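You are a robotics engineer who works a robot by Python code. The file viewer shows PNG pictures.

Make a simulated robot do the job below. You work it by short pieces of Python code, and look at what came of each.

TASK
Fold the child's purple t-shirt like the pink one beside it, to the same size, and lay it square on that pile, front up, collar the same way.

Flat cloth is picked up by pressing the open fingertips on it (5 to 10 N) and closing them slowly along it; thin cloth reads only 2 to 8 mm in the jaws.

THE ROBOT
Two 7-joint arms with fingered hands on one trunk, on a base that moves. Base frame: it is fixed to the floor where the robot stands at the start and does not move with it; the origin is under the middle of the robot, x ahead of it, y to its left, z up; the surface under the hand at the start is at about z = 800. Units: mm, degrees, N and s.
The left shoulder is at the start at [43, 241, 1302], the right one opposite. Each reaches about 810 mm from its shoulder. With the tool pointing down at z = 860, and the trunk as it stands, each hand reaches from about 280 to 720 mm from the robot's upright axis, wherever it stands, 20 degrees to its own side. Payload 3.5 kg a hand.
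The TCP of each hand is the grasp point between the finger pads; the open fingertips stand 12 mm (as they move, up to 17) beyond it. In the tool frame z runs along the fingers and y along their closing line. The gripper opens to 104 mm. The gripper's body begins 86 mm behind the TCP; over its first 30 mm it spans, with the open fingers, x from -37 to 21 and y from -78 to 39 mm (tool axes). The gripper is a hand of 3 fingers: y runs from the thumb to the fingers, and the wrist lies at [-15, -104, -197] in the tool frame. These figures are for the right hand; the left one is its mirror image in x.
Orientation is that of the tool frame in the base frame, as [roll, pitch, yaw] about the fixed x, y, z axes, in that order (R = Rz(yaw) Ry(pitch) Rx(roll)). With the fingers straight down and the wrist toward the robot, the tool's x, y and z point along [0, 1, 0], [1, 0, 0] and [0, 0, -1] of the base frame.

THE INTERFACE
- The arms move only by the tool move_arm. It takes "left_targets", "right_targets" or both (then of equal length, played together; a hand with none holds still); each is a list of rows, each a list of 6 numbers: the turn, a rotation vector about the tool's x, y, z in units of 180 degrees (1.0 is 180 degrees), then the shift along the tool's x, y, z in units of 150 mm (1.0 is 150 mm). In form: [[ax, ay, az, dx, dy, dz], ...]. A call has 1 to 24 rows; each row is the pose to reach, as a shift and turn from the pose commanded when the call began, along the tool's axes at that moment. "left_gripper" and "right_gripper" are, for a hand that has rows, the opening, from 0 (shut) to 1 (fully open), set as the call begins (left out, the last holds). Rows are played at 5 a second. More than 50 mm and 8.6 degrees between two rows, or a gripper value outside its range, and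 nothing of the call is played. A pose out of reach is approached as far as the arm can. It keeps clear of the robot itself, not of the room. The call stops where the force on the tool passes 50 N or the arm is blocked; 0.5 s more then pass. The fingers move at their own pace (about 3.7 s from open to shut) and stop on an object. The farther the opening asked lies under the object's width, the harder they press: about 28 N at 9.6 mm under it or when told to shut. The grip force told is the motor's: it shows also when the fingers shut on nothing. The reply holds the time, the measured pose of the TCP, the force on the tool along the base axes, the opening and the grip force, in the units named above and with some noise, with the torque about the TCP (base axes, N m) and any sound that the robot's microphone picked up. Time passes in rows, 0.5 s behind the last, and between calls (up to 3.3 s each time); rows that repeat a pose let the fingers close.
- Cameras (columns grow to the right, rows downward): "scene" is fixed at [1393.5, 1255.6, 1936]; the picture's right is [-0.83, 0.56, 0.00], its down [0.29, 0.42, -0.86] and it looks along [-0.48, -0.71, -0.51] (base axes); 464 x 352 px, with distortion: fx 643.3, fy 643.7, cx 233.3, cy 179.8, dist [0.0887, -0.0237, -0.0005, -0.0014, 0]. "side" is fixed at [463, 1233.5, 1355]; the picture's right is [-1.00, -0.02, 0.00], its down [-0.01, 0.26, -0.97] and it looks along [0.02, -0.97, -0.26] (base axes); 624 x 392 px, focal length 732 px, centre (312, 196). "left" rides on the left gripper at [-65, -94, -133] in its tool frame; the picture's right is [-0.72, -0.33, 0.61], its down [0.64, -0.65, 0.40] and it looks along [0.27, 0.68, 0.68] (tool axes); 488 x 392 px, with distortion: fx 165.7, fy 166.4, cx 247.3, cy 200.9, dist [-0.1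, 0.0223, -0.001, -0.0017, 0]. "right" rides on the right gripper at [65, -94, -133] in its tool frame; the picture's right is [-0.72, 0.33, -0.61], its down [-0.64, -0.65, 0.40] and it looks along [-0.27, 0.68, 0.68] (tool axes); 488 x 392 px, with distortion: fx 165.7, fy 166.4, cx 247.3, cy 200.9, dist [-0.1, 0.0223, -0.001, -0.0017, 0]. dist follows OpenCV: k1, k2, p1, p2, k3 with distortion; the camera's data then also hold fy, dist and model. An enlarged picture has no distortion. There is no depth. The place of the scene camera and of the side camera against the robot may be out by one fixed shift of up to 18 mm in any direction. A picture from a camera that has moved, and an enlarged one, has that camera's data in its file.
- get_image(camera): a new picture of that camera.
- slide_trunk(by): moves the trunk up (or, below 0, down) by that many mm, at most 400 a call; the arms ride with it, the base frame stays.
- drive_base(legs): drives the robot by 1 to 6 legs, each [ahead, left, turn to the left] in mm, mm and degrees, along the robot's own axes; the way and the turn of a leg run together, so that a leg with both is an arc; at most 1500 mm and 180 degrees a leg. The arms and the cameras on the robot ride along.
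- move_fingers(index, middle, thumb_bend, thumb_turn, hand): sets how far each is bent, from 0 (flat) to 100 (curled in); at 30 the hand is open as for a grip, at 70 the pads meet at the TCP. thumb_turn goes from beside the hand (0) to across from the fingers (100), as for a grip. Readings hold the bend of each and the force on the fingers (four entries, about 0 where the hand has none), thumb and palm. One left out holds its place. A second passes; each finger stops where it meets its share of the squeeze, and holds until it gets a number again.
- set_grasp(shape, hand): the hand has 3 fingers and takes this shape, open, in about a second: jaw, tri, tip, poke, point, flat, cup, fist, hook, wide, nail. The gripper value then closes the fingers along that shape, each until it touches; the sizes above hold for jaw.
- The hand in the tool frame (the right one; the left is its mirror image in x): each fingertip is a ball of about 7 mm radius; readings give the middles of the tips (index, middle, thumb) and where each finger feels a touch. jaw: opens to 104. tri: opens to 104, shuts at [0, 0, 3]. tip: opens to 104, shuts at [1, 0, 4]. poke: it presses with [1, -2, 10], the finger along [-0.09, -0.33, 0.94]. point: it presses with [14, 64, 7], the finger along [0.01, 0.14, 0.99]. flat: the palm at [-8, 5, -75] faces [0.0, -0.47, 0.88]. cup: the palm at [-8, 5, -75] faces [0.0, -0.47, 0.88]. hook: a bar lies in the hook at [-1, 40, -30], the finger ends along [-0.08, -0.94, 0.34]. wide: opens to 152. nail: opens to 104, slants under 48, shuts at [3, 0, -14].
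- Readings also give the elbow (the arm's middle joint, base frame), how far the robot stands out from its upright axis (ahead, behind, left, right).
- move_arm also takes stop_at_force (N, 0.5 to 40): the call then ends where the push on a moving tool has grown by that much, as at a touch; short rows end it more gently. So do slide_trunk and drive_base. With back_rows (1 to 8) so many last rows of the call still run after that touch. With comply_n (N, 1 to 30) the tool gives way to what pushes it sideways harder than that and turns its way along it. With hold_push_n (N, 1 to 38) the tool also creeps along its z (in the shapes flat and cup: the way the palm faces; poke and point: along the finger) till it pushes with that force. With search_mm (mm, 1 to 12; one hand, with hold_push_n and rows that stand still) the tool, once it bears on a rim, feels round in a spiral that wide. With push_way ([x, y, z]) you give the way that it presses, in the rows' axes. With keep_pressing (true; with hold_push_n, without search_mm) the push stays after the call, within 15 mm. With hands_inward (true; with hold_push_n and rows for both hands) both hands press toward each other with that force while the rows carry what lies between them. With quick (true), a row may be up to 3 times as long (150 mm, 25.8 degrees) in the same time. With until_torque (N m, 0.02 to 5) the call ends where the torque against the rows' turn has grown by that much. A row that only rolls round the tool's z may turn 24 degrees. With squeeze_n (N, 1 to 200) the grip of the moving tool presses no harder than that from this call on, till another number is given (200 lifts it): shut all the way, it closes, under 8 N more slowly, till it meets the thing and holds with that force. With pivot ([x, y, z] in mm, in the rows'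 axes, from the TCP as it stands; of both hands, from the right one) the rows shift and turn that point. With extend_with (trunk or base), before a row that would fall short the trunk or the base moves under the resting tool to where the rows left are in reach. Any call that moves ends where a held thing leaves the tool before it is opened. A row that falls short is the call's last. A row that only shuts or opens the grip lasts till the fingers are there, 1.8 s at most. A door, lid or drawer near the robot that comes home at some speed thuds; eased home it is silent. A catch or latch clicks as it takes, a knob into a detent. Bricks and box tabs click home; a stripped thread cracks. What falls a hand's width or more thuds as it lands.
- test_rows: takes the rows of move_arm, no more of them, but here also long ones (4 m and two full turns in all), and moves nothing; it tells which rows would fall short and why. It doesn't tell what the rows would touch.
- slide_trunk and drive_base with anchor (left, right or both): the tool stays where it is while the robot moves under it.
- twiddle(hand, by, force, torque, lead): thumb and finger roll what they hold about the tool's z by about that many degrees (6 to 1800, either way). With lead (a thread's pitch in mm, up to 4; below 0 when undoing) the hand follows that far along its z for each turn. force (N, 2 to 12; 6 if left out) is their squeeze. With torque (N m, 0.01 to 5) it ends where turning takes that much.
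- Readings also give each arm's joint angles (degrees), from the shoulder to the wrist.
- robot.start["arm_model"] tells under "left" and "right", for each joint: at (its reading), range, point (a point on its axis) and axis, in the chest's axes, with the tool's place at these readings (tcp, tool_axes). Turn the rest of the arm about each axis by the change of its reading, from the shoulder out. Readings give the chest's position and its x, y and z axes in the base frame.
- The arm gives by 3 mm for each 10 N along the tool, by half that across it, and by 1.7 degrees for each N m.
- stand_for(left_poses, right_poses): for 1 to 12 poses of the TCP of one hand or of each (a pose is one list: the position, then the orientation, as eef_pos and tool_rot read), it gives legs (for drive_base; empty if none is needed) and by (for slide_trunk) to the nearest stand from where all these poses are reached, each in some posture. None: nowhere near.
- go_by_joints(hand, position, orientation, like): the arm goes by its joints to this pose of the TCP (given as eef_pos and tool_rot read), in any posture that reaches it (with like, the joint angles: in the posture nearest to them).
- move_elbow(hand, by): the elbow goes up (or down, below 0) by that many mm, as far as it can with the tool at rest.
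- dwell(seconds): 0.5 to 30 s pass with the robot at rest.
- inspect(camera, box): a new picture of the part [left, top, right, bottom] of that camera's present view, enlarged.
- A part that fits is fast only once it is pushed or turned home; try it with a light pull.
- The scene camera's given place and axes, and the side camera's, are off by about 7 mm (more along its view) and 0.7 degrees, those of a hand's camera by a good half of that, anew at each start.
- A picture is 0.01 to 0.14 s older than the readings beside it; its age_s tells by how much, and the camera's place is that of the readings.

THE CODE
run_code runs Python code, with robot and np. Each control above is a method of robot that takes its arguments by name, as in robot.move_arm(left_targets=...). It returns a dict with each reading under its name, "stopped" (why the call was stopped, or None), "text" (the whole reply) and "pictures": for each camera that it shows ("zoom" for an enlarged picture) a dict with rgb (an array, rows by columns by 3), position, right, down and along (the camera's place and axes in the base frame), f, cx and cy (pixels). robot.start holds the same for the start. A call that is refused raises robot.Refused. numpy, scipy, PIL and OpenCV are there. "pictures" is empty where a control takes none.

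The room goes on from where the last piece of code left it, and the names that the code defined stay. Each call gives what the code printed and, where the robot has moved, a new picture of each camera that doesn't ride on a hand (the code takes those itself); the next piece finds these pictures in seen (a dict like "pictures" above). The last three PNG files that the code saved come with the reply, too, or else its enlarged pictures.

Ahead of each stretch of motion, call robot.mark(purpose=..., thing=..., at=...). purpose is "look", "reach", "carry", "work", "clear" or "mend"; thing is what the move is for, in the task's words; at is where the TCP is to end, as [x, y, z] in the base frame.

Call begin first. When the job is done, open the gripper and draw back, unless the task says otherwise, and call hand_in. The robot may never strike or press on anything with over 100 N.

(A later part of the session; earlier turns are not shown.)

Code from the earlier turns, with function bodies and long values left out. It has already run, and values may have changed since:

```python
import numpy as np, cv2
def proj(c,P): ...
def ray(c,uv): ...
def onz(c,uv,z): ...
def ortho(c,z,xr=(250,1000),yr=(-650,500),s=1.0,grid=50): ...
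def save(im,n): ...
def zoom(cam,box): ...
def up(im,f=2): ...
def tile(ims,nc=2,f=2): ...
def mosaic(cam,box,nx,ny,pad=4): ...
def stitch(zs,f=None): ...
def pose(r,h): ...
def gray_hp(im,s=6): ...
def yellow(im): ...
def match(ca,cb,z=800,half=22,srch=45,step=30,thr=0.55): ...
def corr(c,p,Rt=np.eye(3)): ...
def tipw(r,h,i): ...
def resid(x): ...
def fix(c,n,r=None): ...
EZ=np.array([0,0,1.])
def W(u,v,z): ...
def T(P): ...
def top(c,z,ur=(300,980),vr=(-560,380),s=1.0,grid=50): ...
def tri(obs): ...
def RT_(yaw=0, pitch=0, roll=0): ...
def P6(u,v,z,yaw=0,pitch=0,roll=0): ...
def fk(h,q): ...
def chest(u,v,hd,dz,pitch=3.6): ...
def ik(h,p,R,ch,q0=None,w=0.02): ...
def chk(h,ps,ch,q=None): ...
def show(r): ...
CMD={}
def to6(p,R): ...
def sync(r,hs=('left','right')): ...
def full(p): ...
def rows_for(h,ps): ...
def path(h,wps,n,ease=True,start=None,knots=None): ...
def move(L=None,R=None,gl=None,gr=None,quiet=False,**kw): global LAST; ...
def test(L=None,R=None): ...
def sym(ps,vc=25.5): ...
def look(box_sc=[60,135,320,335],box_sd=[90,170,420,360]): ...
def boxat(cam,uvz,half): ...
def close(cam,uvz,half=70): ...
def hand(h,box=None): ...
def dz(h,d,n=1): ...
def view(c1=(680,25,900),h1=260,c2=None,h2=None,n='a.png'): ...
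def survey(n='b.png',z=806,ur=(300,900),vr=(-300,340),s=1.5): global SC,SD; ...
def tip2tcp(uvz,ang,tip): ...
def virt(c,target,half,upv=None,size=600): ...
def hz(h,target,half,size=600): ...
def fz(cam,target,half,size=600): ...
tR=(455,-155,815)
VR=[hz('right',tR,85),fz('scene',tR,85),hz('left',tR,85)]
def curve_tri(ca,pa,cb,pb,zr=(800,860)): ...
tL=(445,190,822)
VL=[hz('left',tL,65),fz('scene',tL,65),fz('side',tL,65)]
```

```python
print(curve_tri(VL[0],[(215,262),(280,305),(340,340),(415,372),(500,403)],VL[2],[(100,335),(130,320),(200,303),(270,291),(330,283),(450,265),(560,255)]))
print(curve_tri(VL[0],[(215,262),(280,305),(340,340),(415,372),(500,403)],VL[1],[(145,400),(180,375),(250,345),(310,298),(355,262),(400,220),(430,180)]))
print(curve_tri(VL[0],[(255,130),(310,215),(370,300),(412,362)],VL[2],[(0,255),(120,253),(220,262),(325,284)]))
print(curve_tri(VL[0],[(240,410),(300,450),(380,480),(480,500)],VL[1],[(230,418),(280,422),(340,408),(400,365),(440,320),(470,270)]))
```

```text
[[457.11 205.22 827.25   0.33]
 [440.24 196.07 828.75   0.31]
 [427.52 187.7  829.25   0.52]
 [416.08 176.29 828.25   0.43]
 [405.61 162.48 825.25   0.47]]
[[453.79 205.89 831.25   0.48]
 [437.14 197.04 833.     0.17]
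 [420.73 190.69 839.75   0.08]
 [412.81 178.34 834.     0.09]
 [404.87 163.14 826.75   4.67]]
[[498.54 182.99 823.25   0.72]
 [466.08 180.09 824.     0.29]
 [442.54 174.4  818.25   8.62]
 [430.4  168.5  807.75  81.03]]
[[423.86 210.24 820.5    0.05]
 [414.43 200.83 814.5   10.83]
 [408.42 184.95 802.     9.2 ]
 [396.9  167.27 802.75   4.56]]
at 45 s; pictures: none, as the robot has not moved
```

```python
robot.mark(purpose='reach',thing="left sleeve of the purple t-shirt",at=W(438,203,823).tolist())
r=move(path('left',[(438,202,838,-57,0,0),(438,203,823,-57,0,0)],5),gl=0.27,quiet=True)
V1=[hz('left',tL,55),fz('scene',tL,55),fz('side',tL,55)]
r=move(dz('left',0,5),gl=0)
V2=[hz('left',tL,55),fz('scene',tL,55),fz('side',tL,55)]
save(tile([v['rgb'] for v in V1+V2],nc=3,f=1),'a.png')
```

```text
NOTE ["left joints allow a turn about the tool's z of: [230.0, -110.0]"]
t 49.3 stopped None
left uvz [437.2 203.1 823.4] F [ 0.2 -0.1  0.7] w 0.0 gf 27.8 ff [0.0, 0.0, 0.0, 0.0, 0.0, 0.0] q [ 19.  54. -62. 107.  46. -32.  -9.]
    tips [[429.4, 204.7, 822.9], [446.7, 208.4, 819.3], [440.5, 204.0, 822.0]] elbow [ 224.  486. 1144.]
right uvz [ 376.4 -163.2  916.3] F [-0.4  0.4  0.1] w 83.6 gf 0.0 ff [0.0, 0.1, 0.1, 0.1, 0.0, 0.0] q [  8.  54. -52. 138.  18. -75.  43.]
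    tips [[415.9, -137.6, 902.3], [423.2, -153.3, 902.7], [331.5, -184.4, 923.1]] elbow [ 200. -453. 1137.]
base [122.   15.8] 0.2 chest [ 139.9   16.7 1332.8] pitch 2.8 [-427.0, 327.0]
NOTE ["left joints allow a turn about the tool's z of: [230.0, -110.0]"]
at 49 s; pictures: scene, side, a.png
```

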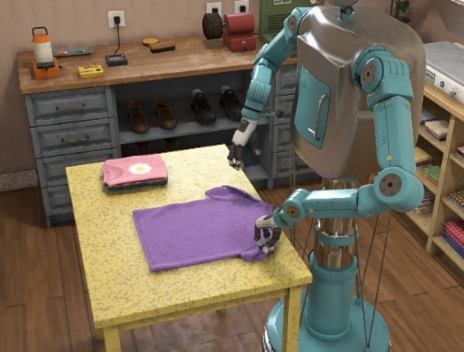

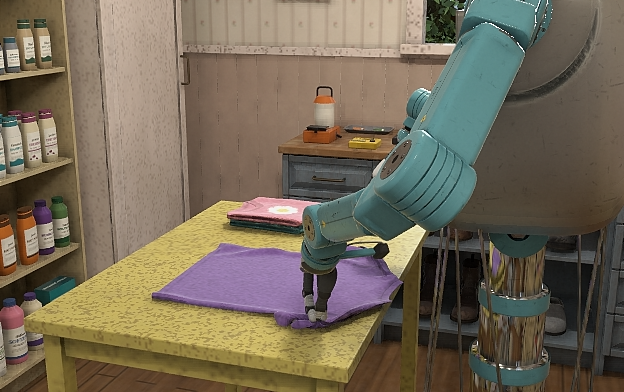

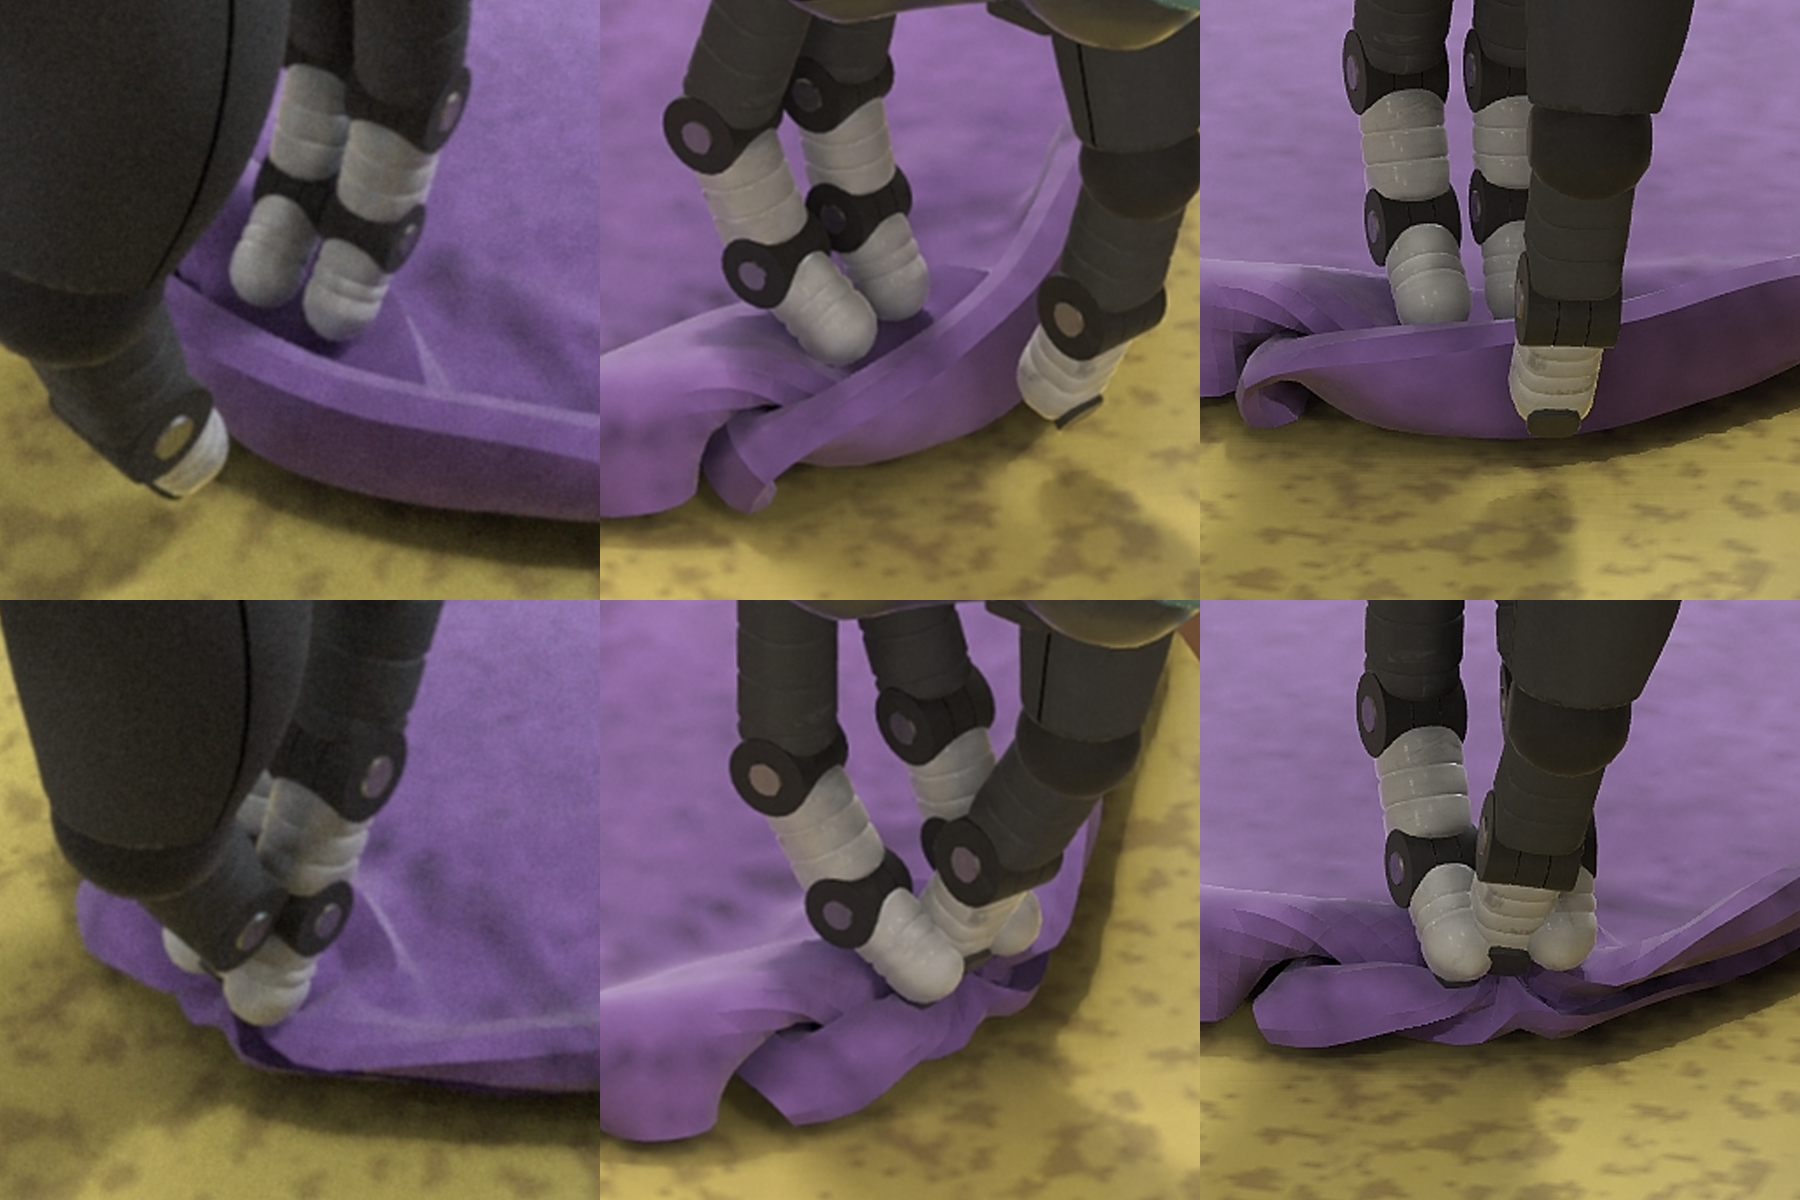

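```python
robot.mark(purpose='work',thing="fold in the left sleeve of the purple t-shirt",at=W(436,192,858).tolist())
r=move(path('left',[(436,192,858,-62,0,4)],4))
tL=(445,190,835)
V2=[hz('left',tL,70),fz('scene',tL,70),fz('side',tL,70)]
save(tile([v['rgb'] for v in V2],nc=3,f=1),'a.png')
```

```text
t 50.6 stopped None
left uvz [435.1 192.3 858.5] F [0.  0.4 0.3] w 0.0 gf 19.4 ff [0.0, 0.0, 0.0, 0.0, 0.0, 0.1] q [ 20.  56. -62. 115.  42. -37.  -8.]
    tips [[429.9, 190.4, 856.2], [446.8, 195.0, 855.0], [438.5, 192.9, 857.3]] elbow [ 225.  492. 1153.]
right uvz [ 376.4 -163.2  916.2] F [-0.6  0.6  0.4] w 83.6 gf 0.1 ff [0.0, 0.0, 0.0, 0.0, 0.0, 0.0] q [  8.  54. -52. 138.  18. -75.  43.]
    tips [[415.9, -137.6, 902.2], [423.2, -153.3, 902.6], [331.5, -184.4, 923.0]] elbow [ 200. -453. 1137.]
base [122.   15.8] 0.2 chest [ 139.9   16.7 1332.8] pitch 2.8 [-427.0, 327.0]
NOTE ["left joints allow a turn about the tool's z of: [240.0, -110.0]"]
at 51 s; pictures: scene, side, a.png
```

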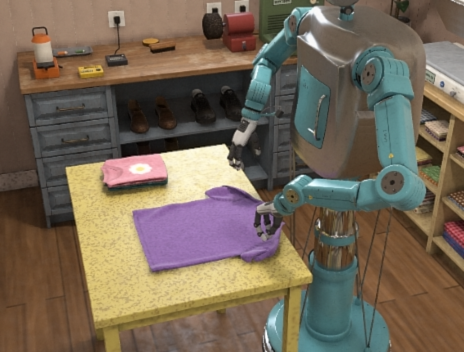

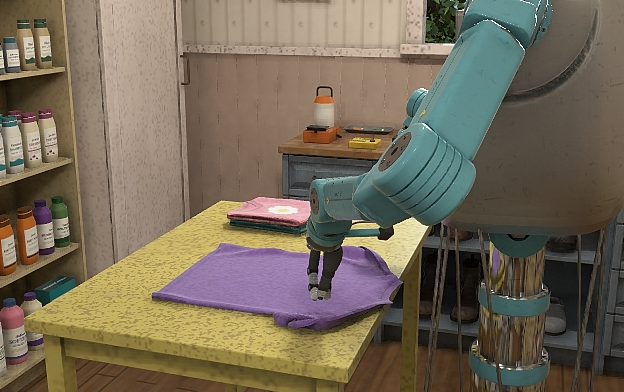

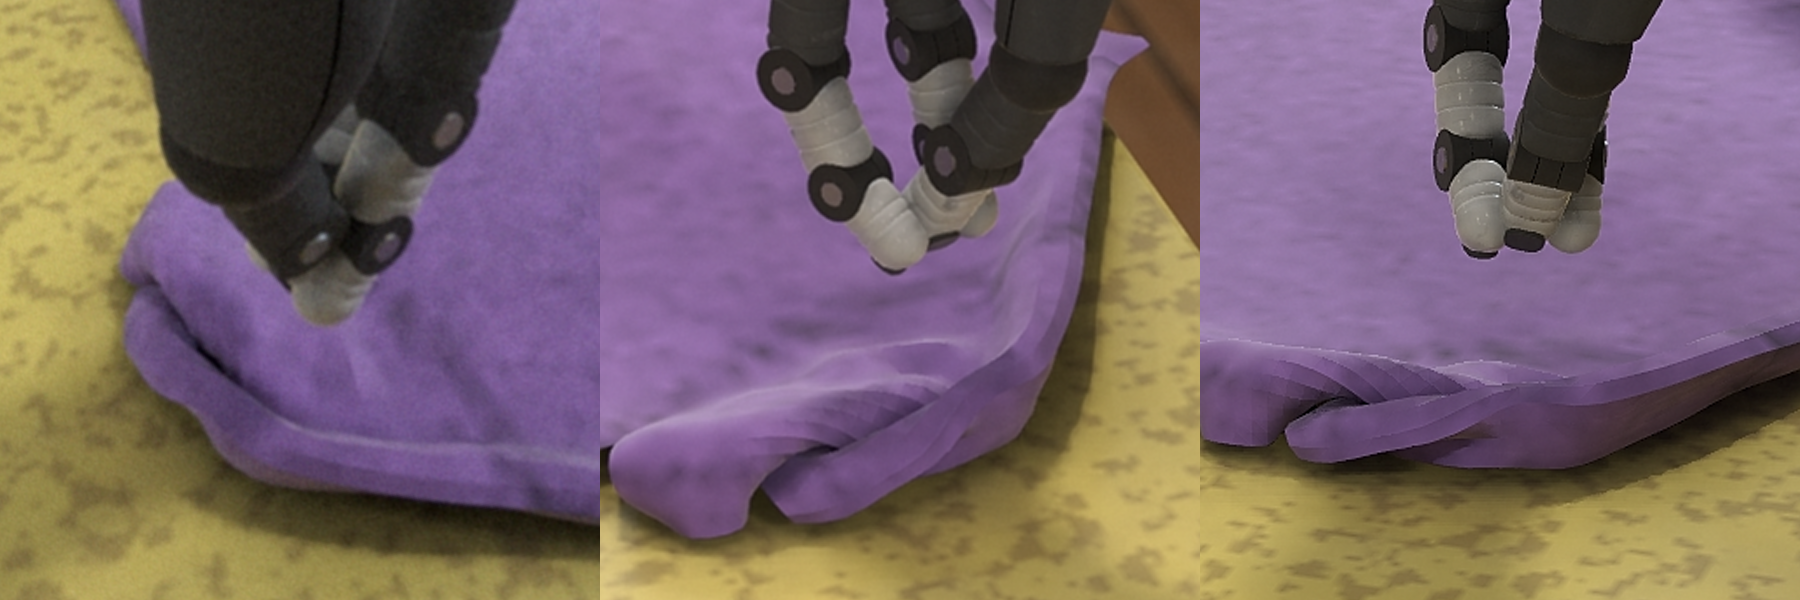

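```python
robot.mark(purpose='mend',thing="left sleeve of the purple t-shirt",at=W(424,196,813).tolist())
r=move(path('left',[(429,194,853,-54,0,1),(424,196,842,-50,0,0),(424,196,819,-50,0,0)],9,knots=[0,.4,.65,1]),gl=0.4)
tL=(435,192,818)
V1=[hz('left',tL,60),fz('scene',tL,60),fz('side',tL,60)]
save(tile([v['rgb'] for v in V1],nc=3,f=1),'a.png')
```

```text
t 53.8 stopped None
left uvz [422.8 196.3 819.2] F [-0.1 -0.4  0.6] w 41.8 gf 0.1 ff [0.1, 0.0, 0.0, 0.1, 0.0, 0.1] q [ 10.  52. -57. 110.  32. -33.   5.]
    tips [[436.4, 171.0, 814.5], [448.9, 181.4, 815.5], [405.0, 219.3, 817.2]] elbow [ 200.  480. 1131.]
right uvz [ 376.4 -163.2  916.3] F [-0.8  0.5  0.4] w 83.6 gf 0.1 ff [0.1, 0.0, 0.0, 0.0, 0.0, 0.0] q [  8.  54. -52. 138.  18. -75.  43.]
    tips [[415.9, -137.6, 902.3], [423.2, -153.3, 902.7], [331.5, -184.4, 923.1]] elbow [ 200. -453. 1137.]
base [122.   15.8] 0.2 chest [ 139.9   16.8 1332.8] pitch 2.8 [-427.0, 327.0]
NOTE ["left joints allow a turn about the tool's z of: [240.0, -100.0]"]
at 54 s; pictures: scene, side, a.png
```

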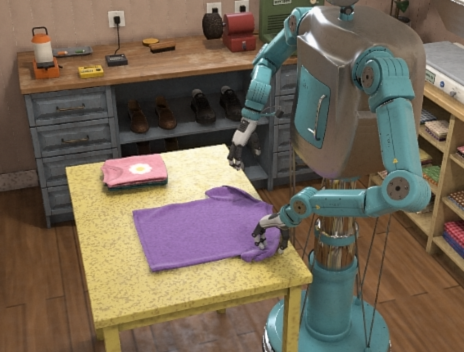

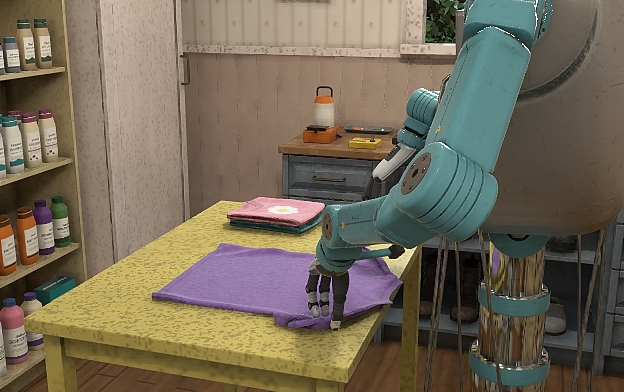

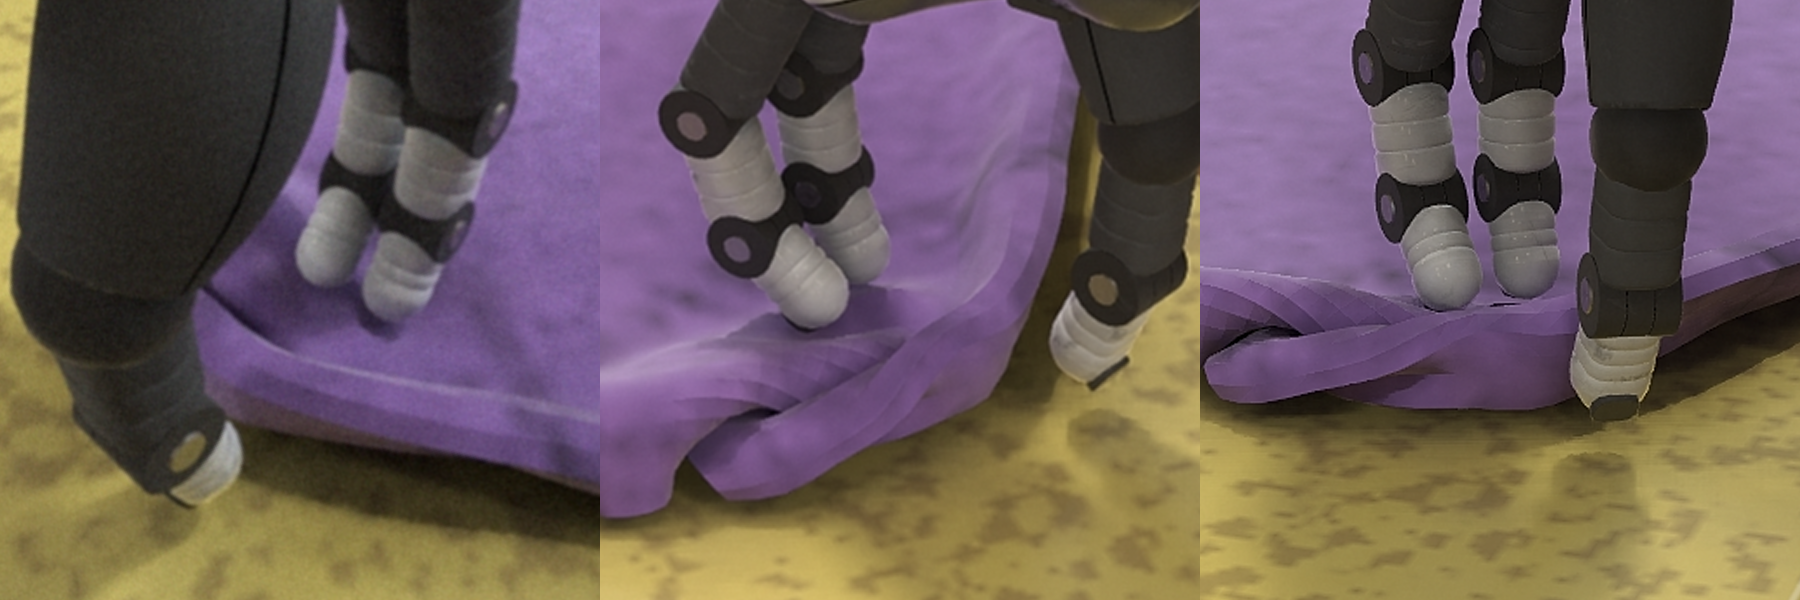

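```python
r=move(dz('left',-4,4),hold_push_n=6,quiet=True)
r=move(dz('left',0,8),gl=0,hold_push_n=6)
V1=[hz('left',tL,60),fz('scene',tL,60),fz('side',tL,60)]
robot.mark(purpose='work',thing="fold in the left sleeve of the purple t-shirt",at=W(425,172,885).tolist())
r=move(path('left',[(424,194,840,-52,0,3),(425,172,885,-62,0,12)],7))
tL=(450,180,850)
V2=[hz('left',tL,95),fz('scene',tL,95),fz('side',tL,95)]
save(tile([v['rgb'] for v in V1+V2],nc=3,f=1),'a.png')
```

```text
NOTE ["left joints allow a turn about the tool's z of: [240.0, -90.0]"]
t 59.0 stopped None
left uvz [424.3 195.3 813.4] F [0.6 0.6 5.5] w 0.0 gf 27.7 ff [0.1, 0.0, 0.0, 0.0, 0.0, 0.0] q [ 11.  51. -57. 109.  32. -33.   4.]
    tips [[421.7, 188.8, 809.1], [433.0, 199.1, 808.8], [418.5, 200.9, 809.6]] elbow [ 201.  478. 1128.]
right uvz [ 376.1 -163.5  916.3] F [-0.3  0.3  0.1] w 83.6 gf 0.1 ff [0.0, 0.0, 0.1, 0.0, 0.0, 0.0] q [  8.  54. -52. 138.  18. -75.  43.]
    tips [[415.7, -137.9, 902.3], [422.9, -153.6, 902.7], [331.3, -184.6, 923.1]] elbow [ 200. -453. 1137.]
base [122.   15.8] 0.2 chest [ 139.8   16.7 1332.8] pitch 2.8 [-427.0, 327.0]
NOTE ["left joints allow a turn about the tool's z of: [240.0, -90.0]"]
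t 60.9 stopped None
left uvz [424.1 172.3 883.2] F [0.3 0.7 0.4] w 0.0 gf 27.9 ff [0.1, 0.1, 0.0, 0.0, 0.0, 0.0] q [ 13.  53. -57. 125.  23. -46.   1.]
    tips [[422.3, 166.1, 877.9], [434.1, 174.5, 880.5], [419.8, 180.3, 879.2]] elbow [ 207.  484. 1137.]
right uvz [ 376.2 -163.5  916.3] F [-0.3  0.   0.2] w 83.6 gf 0.0 ff [0.0, 0.0, 0.0, 0.0, 0.0, 0.0] q [  8.  54. -52. 138.  18. -75.  43.]
    tips [[415.8, -137.8, 902.3], [423.0, -153.5, 902.7], [331.4, -184.6, 923.1]] elbow [ 200. -453. 1137.]
base [122.   15.8] 0.2 chest [ 140.    16.8 1332.8] pitch 2.8 [-427.0, 327.0]
NOTE ["left joints allow a turn about the tool's z of: [250.0, -100.0]"]
at 61 s; pictures: scene, side, a.png
```

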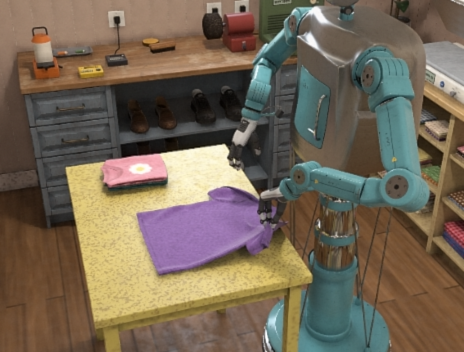

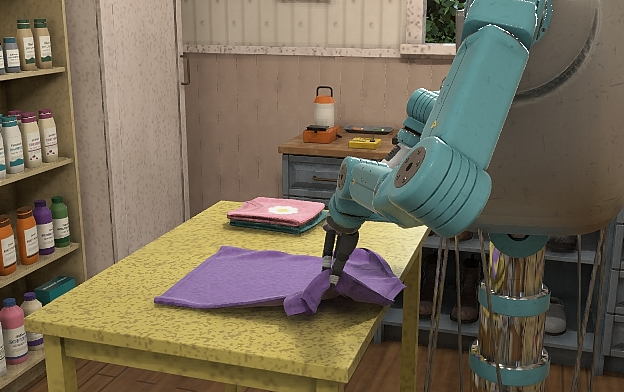

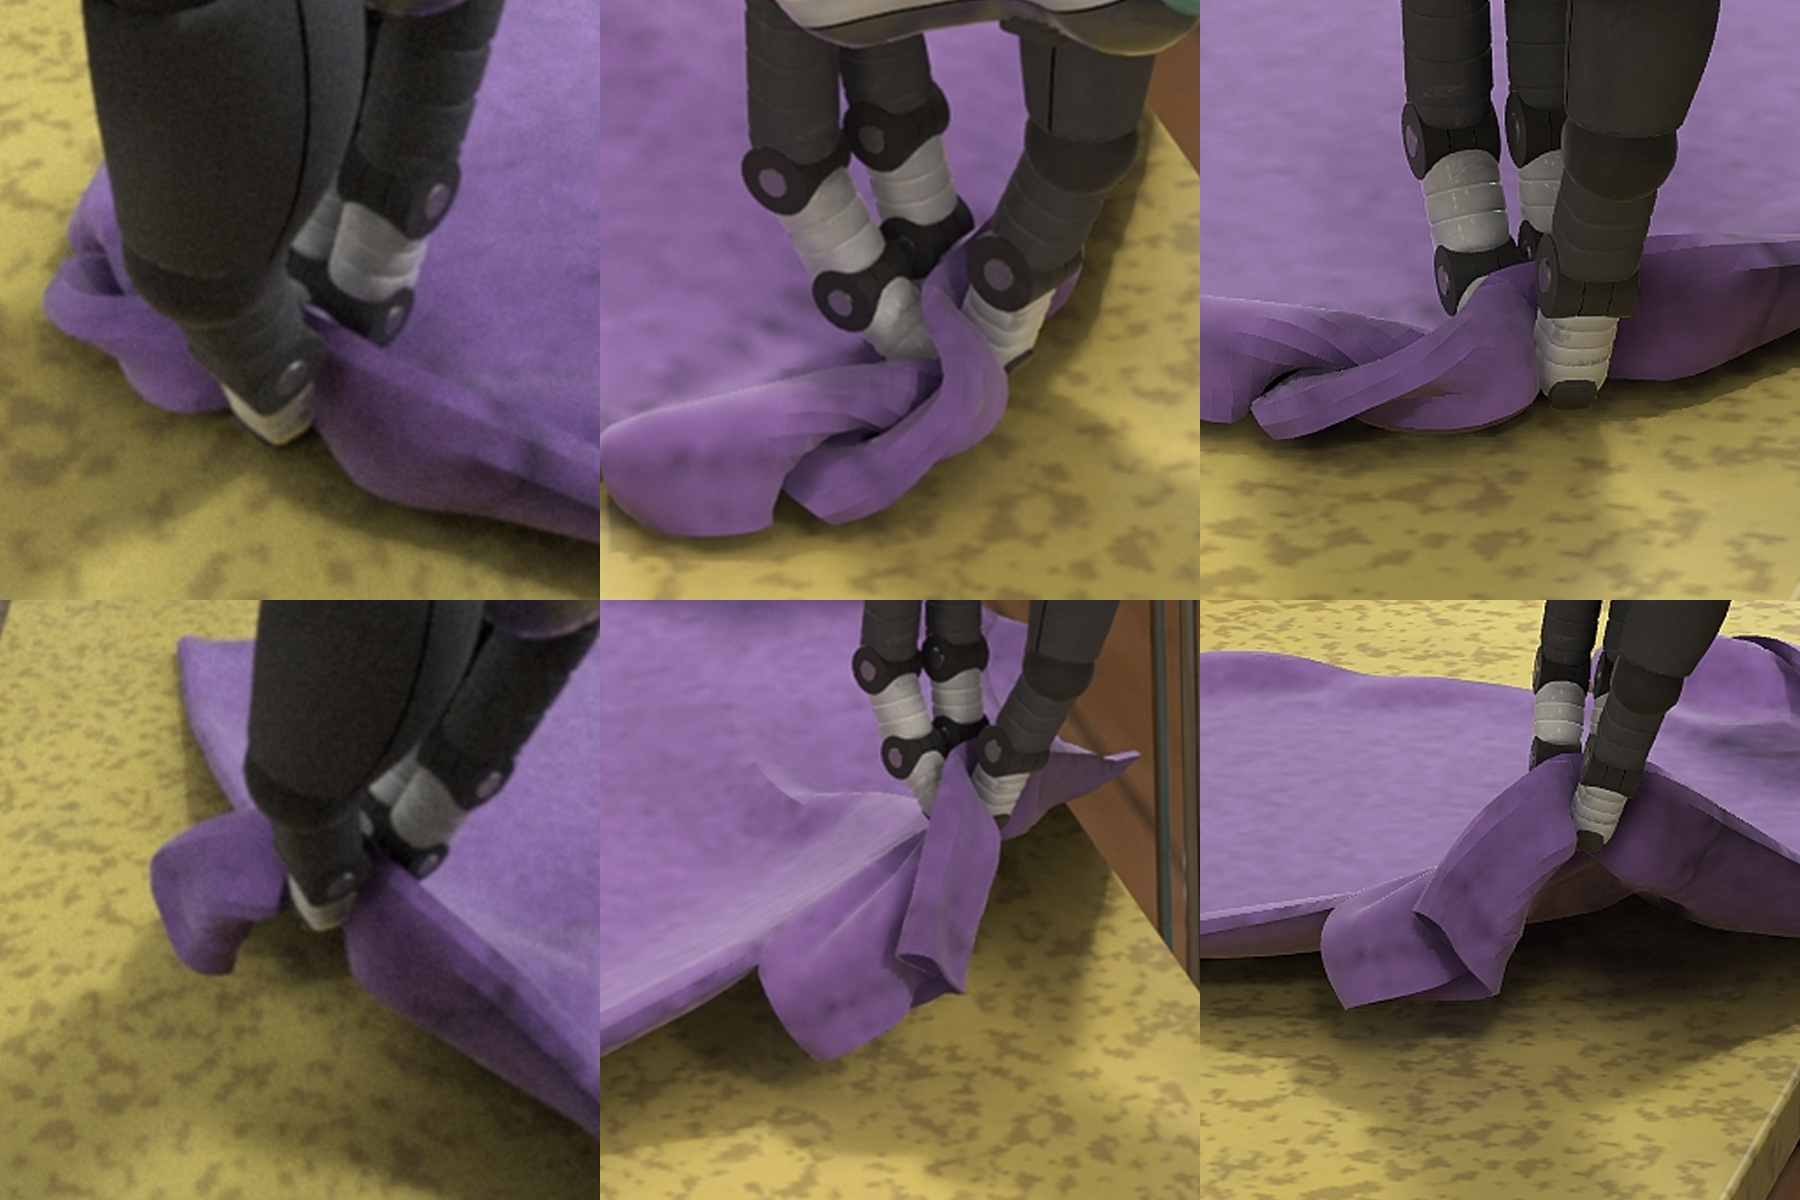

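```python
survey(ur=(280,860))
```

```text
at 61 s; pictures: b.png
```

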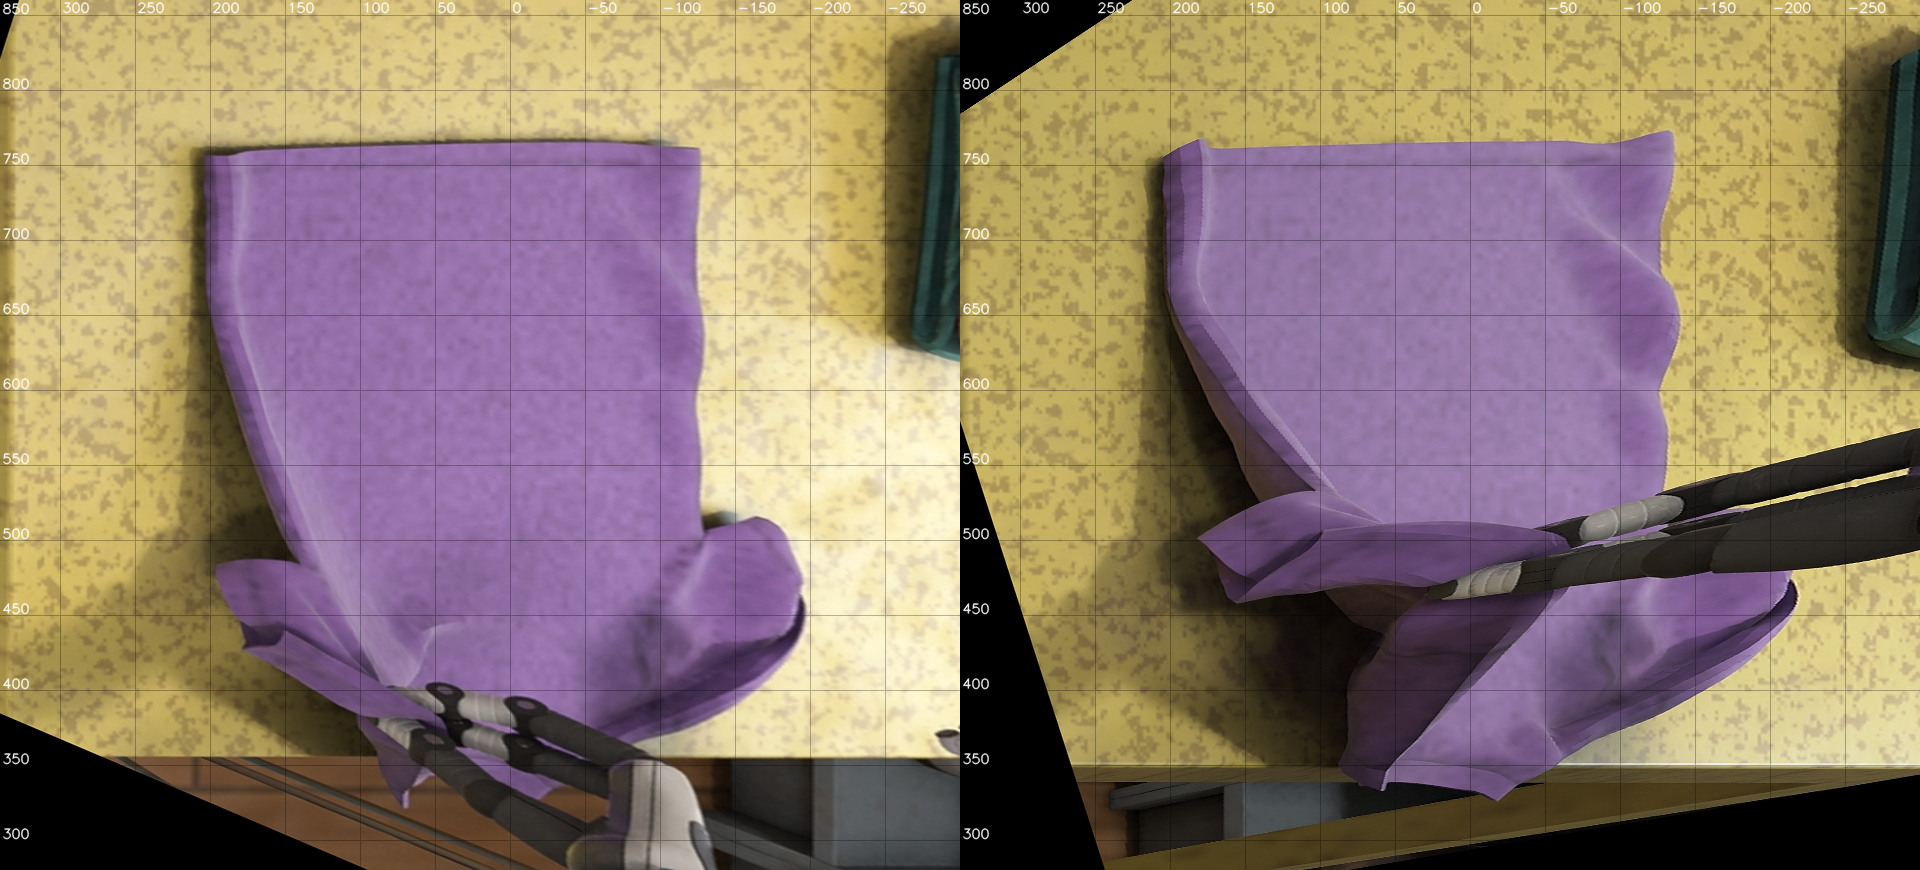

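```python
robot.mark(purpose='mend',thing="left sleeve of the purple t-shirt",at=W(430,190,817).tolist())
r=move(path('left',[(420,168,868,-40,0,15),(416,156,836,-28,0,15),(418,158,822,-26,0,10)],10))
tL=(440,195,820)
V1=[hz('left',tL,95),fz('scene',tL,95),fz('side',tL,95)]
save(tile([v['rgb'] for v in V1],nc=3,f=1),'a.png')
```

```text
t 63.6 stopped None
left uvz [417.2 159.  819.7] F [-0.4 -0.1  1.8] w 0.0 gf 28.2 ff [0.0, 0.0, 0.0, 0.0, 0.0, 0.0] q [ -5.  32. -47. 115. -13. -58.  31.]
    tips [[418.6, 152.3, 814.4], [423.9, 166.7, 816.8], [409.9, 163.8, 816.4]] elbow [ 140.  398. 1064.]
right uvz [ 376.2 -163.4  916.3] F [-0.5  0.7  0.2] w 83.6 gf 0.0 ff [0.0, 0.0, 0.0, 0.0, 0.1, 0.0] q [  8.  54. -52. 138.  18. -75.  43.]
    tips [[415.8, -137.7, 902.3], [423.0, -153.4, 902.7], [331.4, -184.5, 923.1]] elbow [ 200. -453. 1137.]
base [122.   15.8] 0.2 chest [ 140.    16.8 1332.8] pitch 2.8 [-427.0, 327.0]
NOTE ["left joints allow a turn about the tool's z of: [270.0, -60.0]"]
at 64 s; pictures: scene, side, a.png
```

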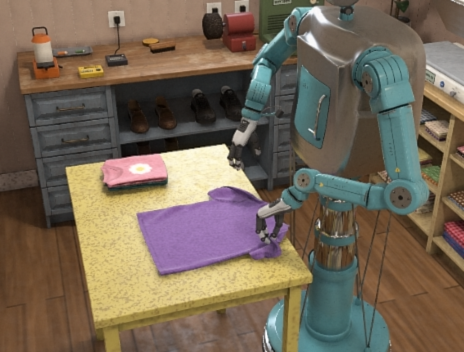

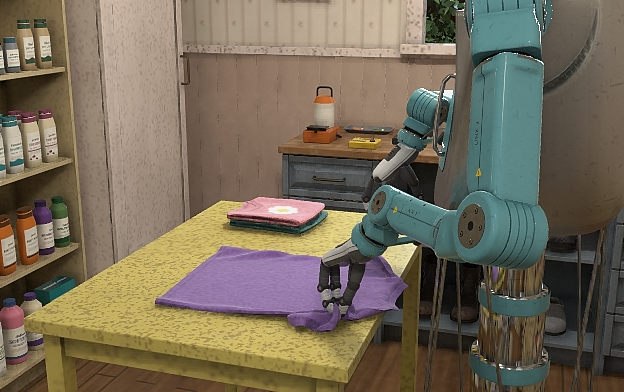

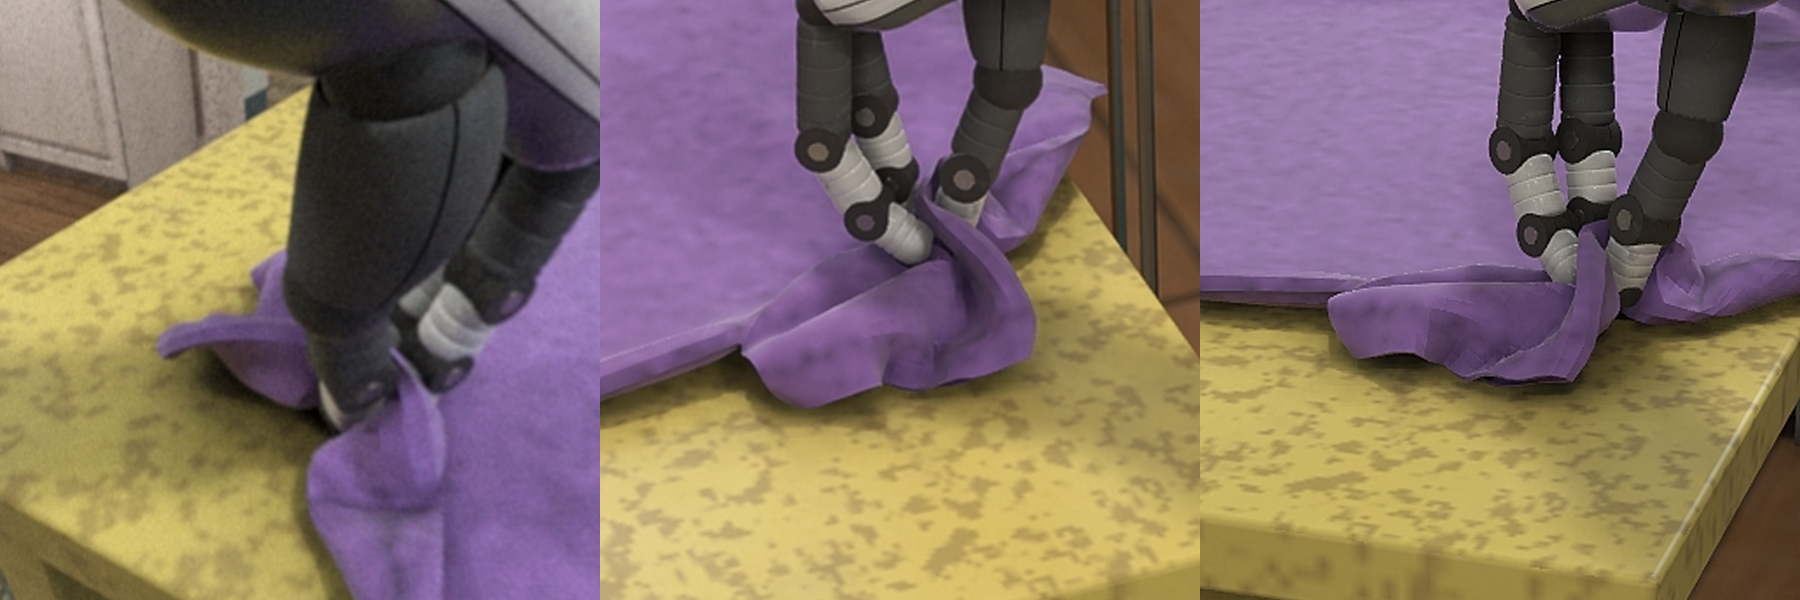

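```python
r=move(path('left',[(421,175,825,-28,0,16),(425,192,823,-30,0,18)],5),quiet=True)
V1=[hz('left',tL,95),fz('scene',tL,95),fz('side',tL,95)]
robot.mark(purpose='clear',thing="left sleeve of the purple t-shirt",at=W(430,215,885).tolist())
p=CMD['left'].copy()
r=move([p,p,p]+list(path('left',[(425,195,850,-32,0,12),(430,215,885,-40,0,5)],6)),gl=0.36)
V2=[hz('left',tL,95),fz('scene',tL,95),fz('side',tL,95)]
save(tile([v['rgb'] for v in V1+V2],nc=3,f=1),'a.png')
survey(ur=(280,860))
```

```text
NOTE ["left joints allow a turn about the tool's z of: [260.0, -70.0]"]
t 68.1 stopped None
left uvz [428.9 215.6 883.2] F [ 0.2 -0.3  0.3] w 39.6 gf 0.1 ff [0.0, 0.0, 0.0, 0.0, 0.1, 0.0] q [  4.  56. -46. 126.  19. -48.  21.]
    tips [[445.3, 194.3, 878.8], [456.1, 207.3, 879.3], [408.5, 233.2, 880.7]] elbow [ 179.  494. 1144.]
right uvz [ 376.1 -163.5  916.3] F [-0.7  0.3  0.3] w 83.6 gf 0.2 ff [0.1, 0.0, 0.0, 0.1, 0.0, 0.0] q [  8.  54. -52. 138.  18. -75.  43.]
    tips [[415.7, -137.9, 902.3], [422.9, -153.6, 902.7], [331.3, -184.6, 923.1]] elbow [ 200. -453. 1137.]
base [122.   15.8] 0.2 chest [ 139.8   16.7 1333. ] pitch 2.8 [-427.0, 327.0]
NOTE ["left joints allow a turn about the tool's z of: [260.0, -110.0]"]
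at 68 s; pictures: scene, side, a.png, b.png
```

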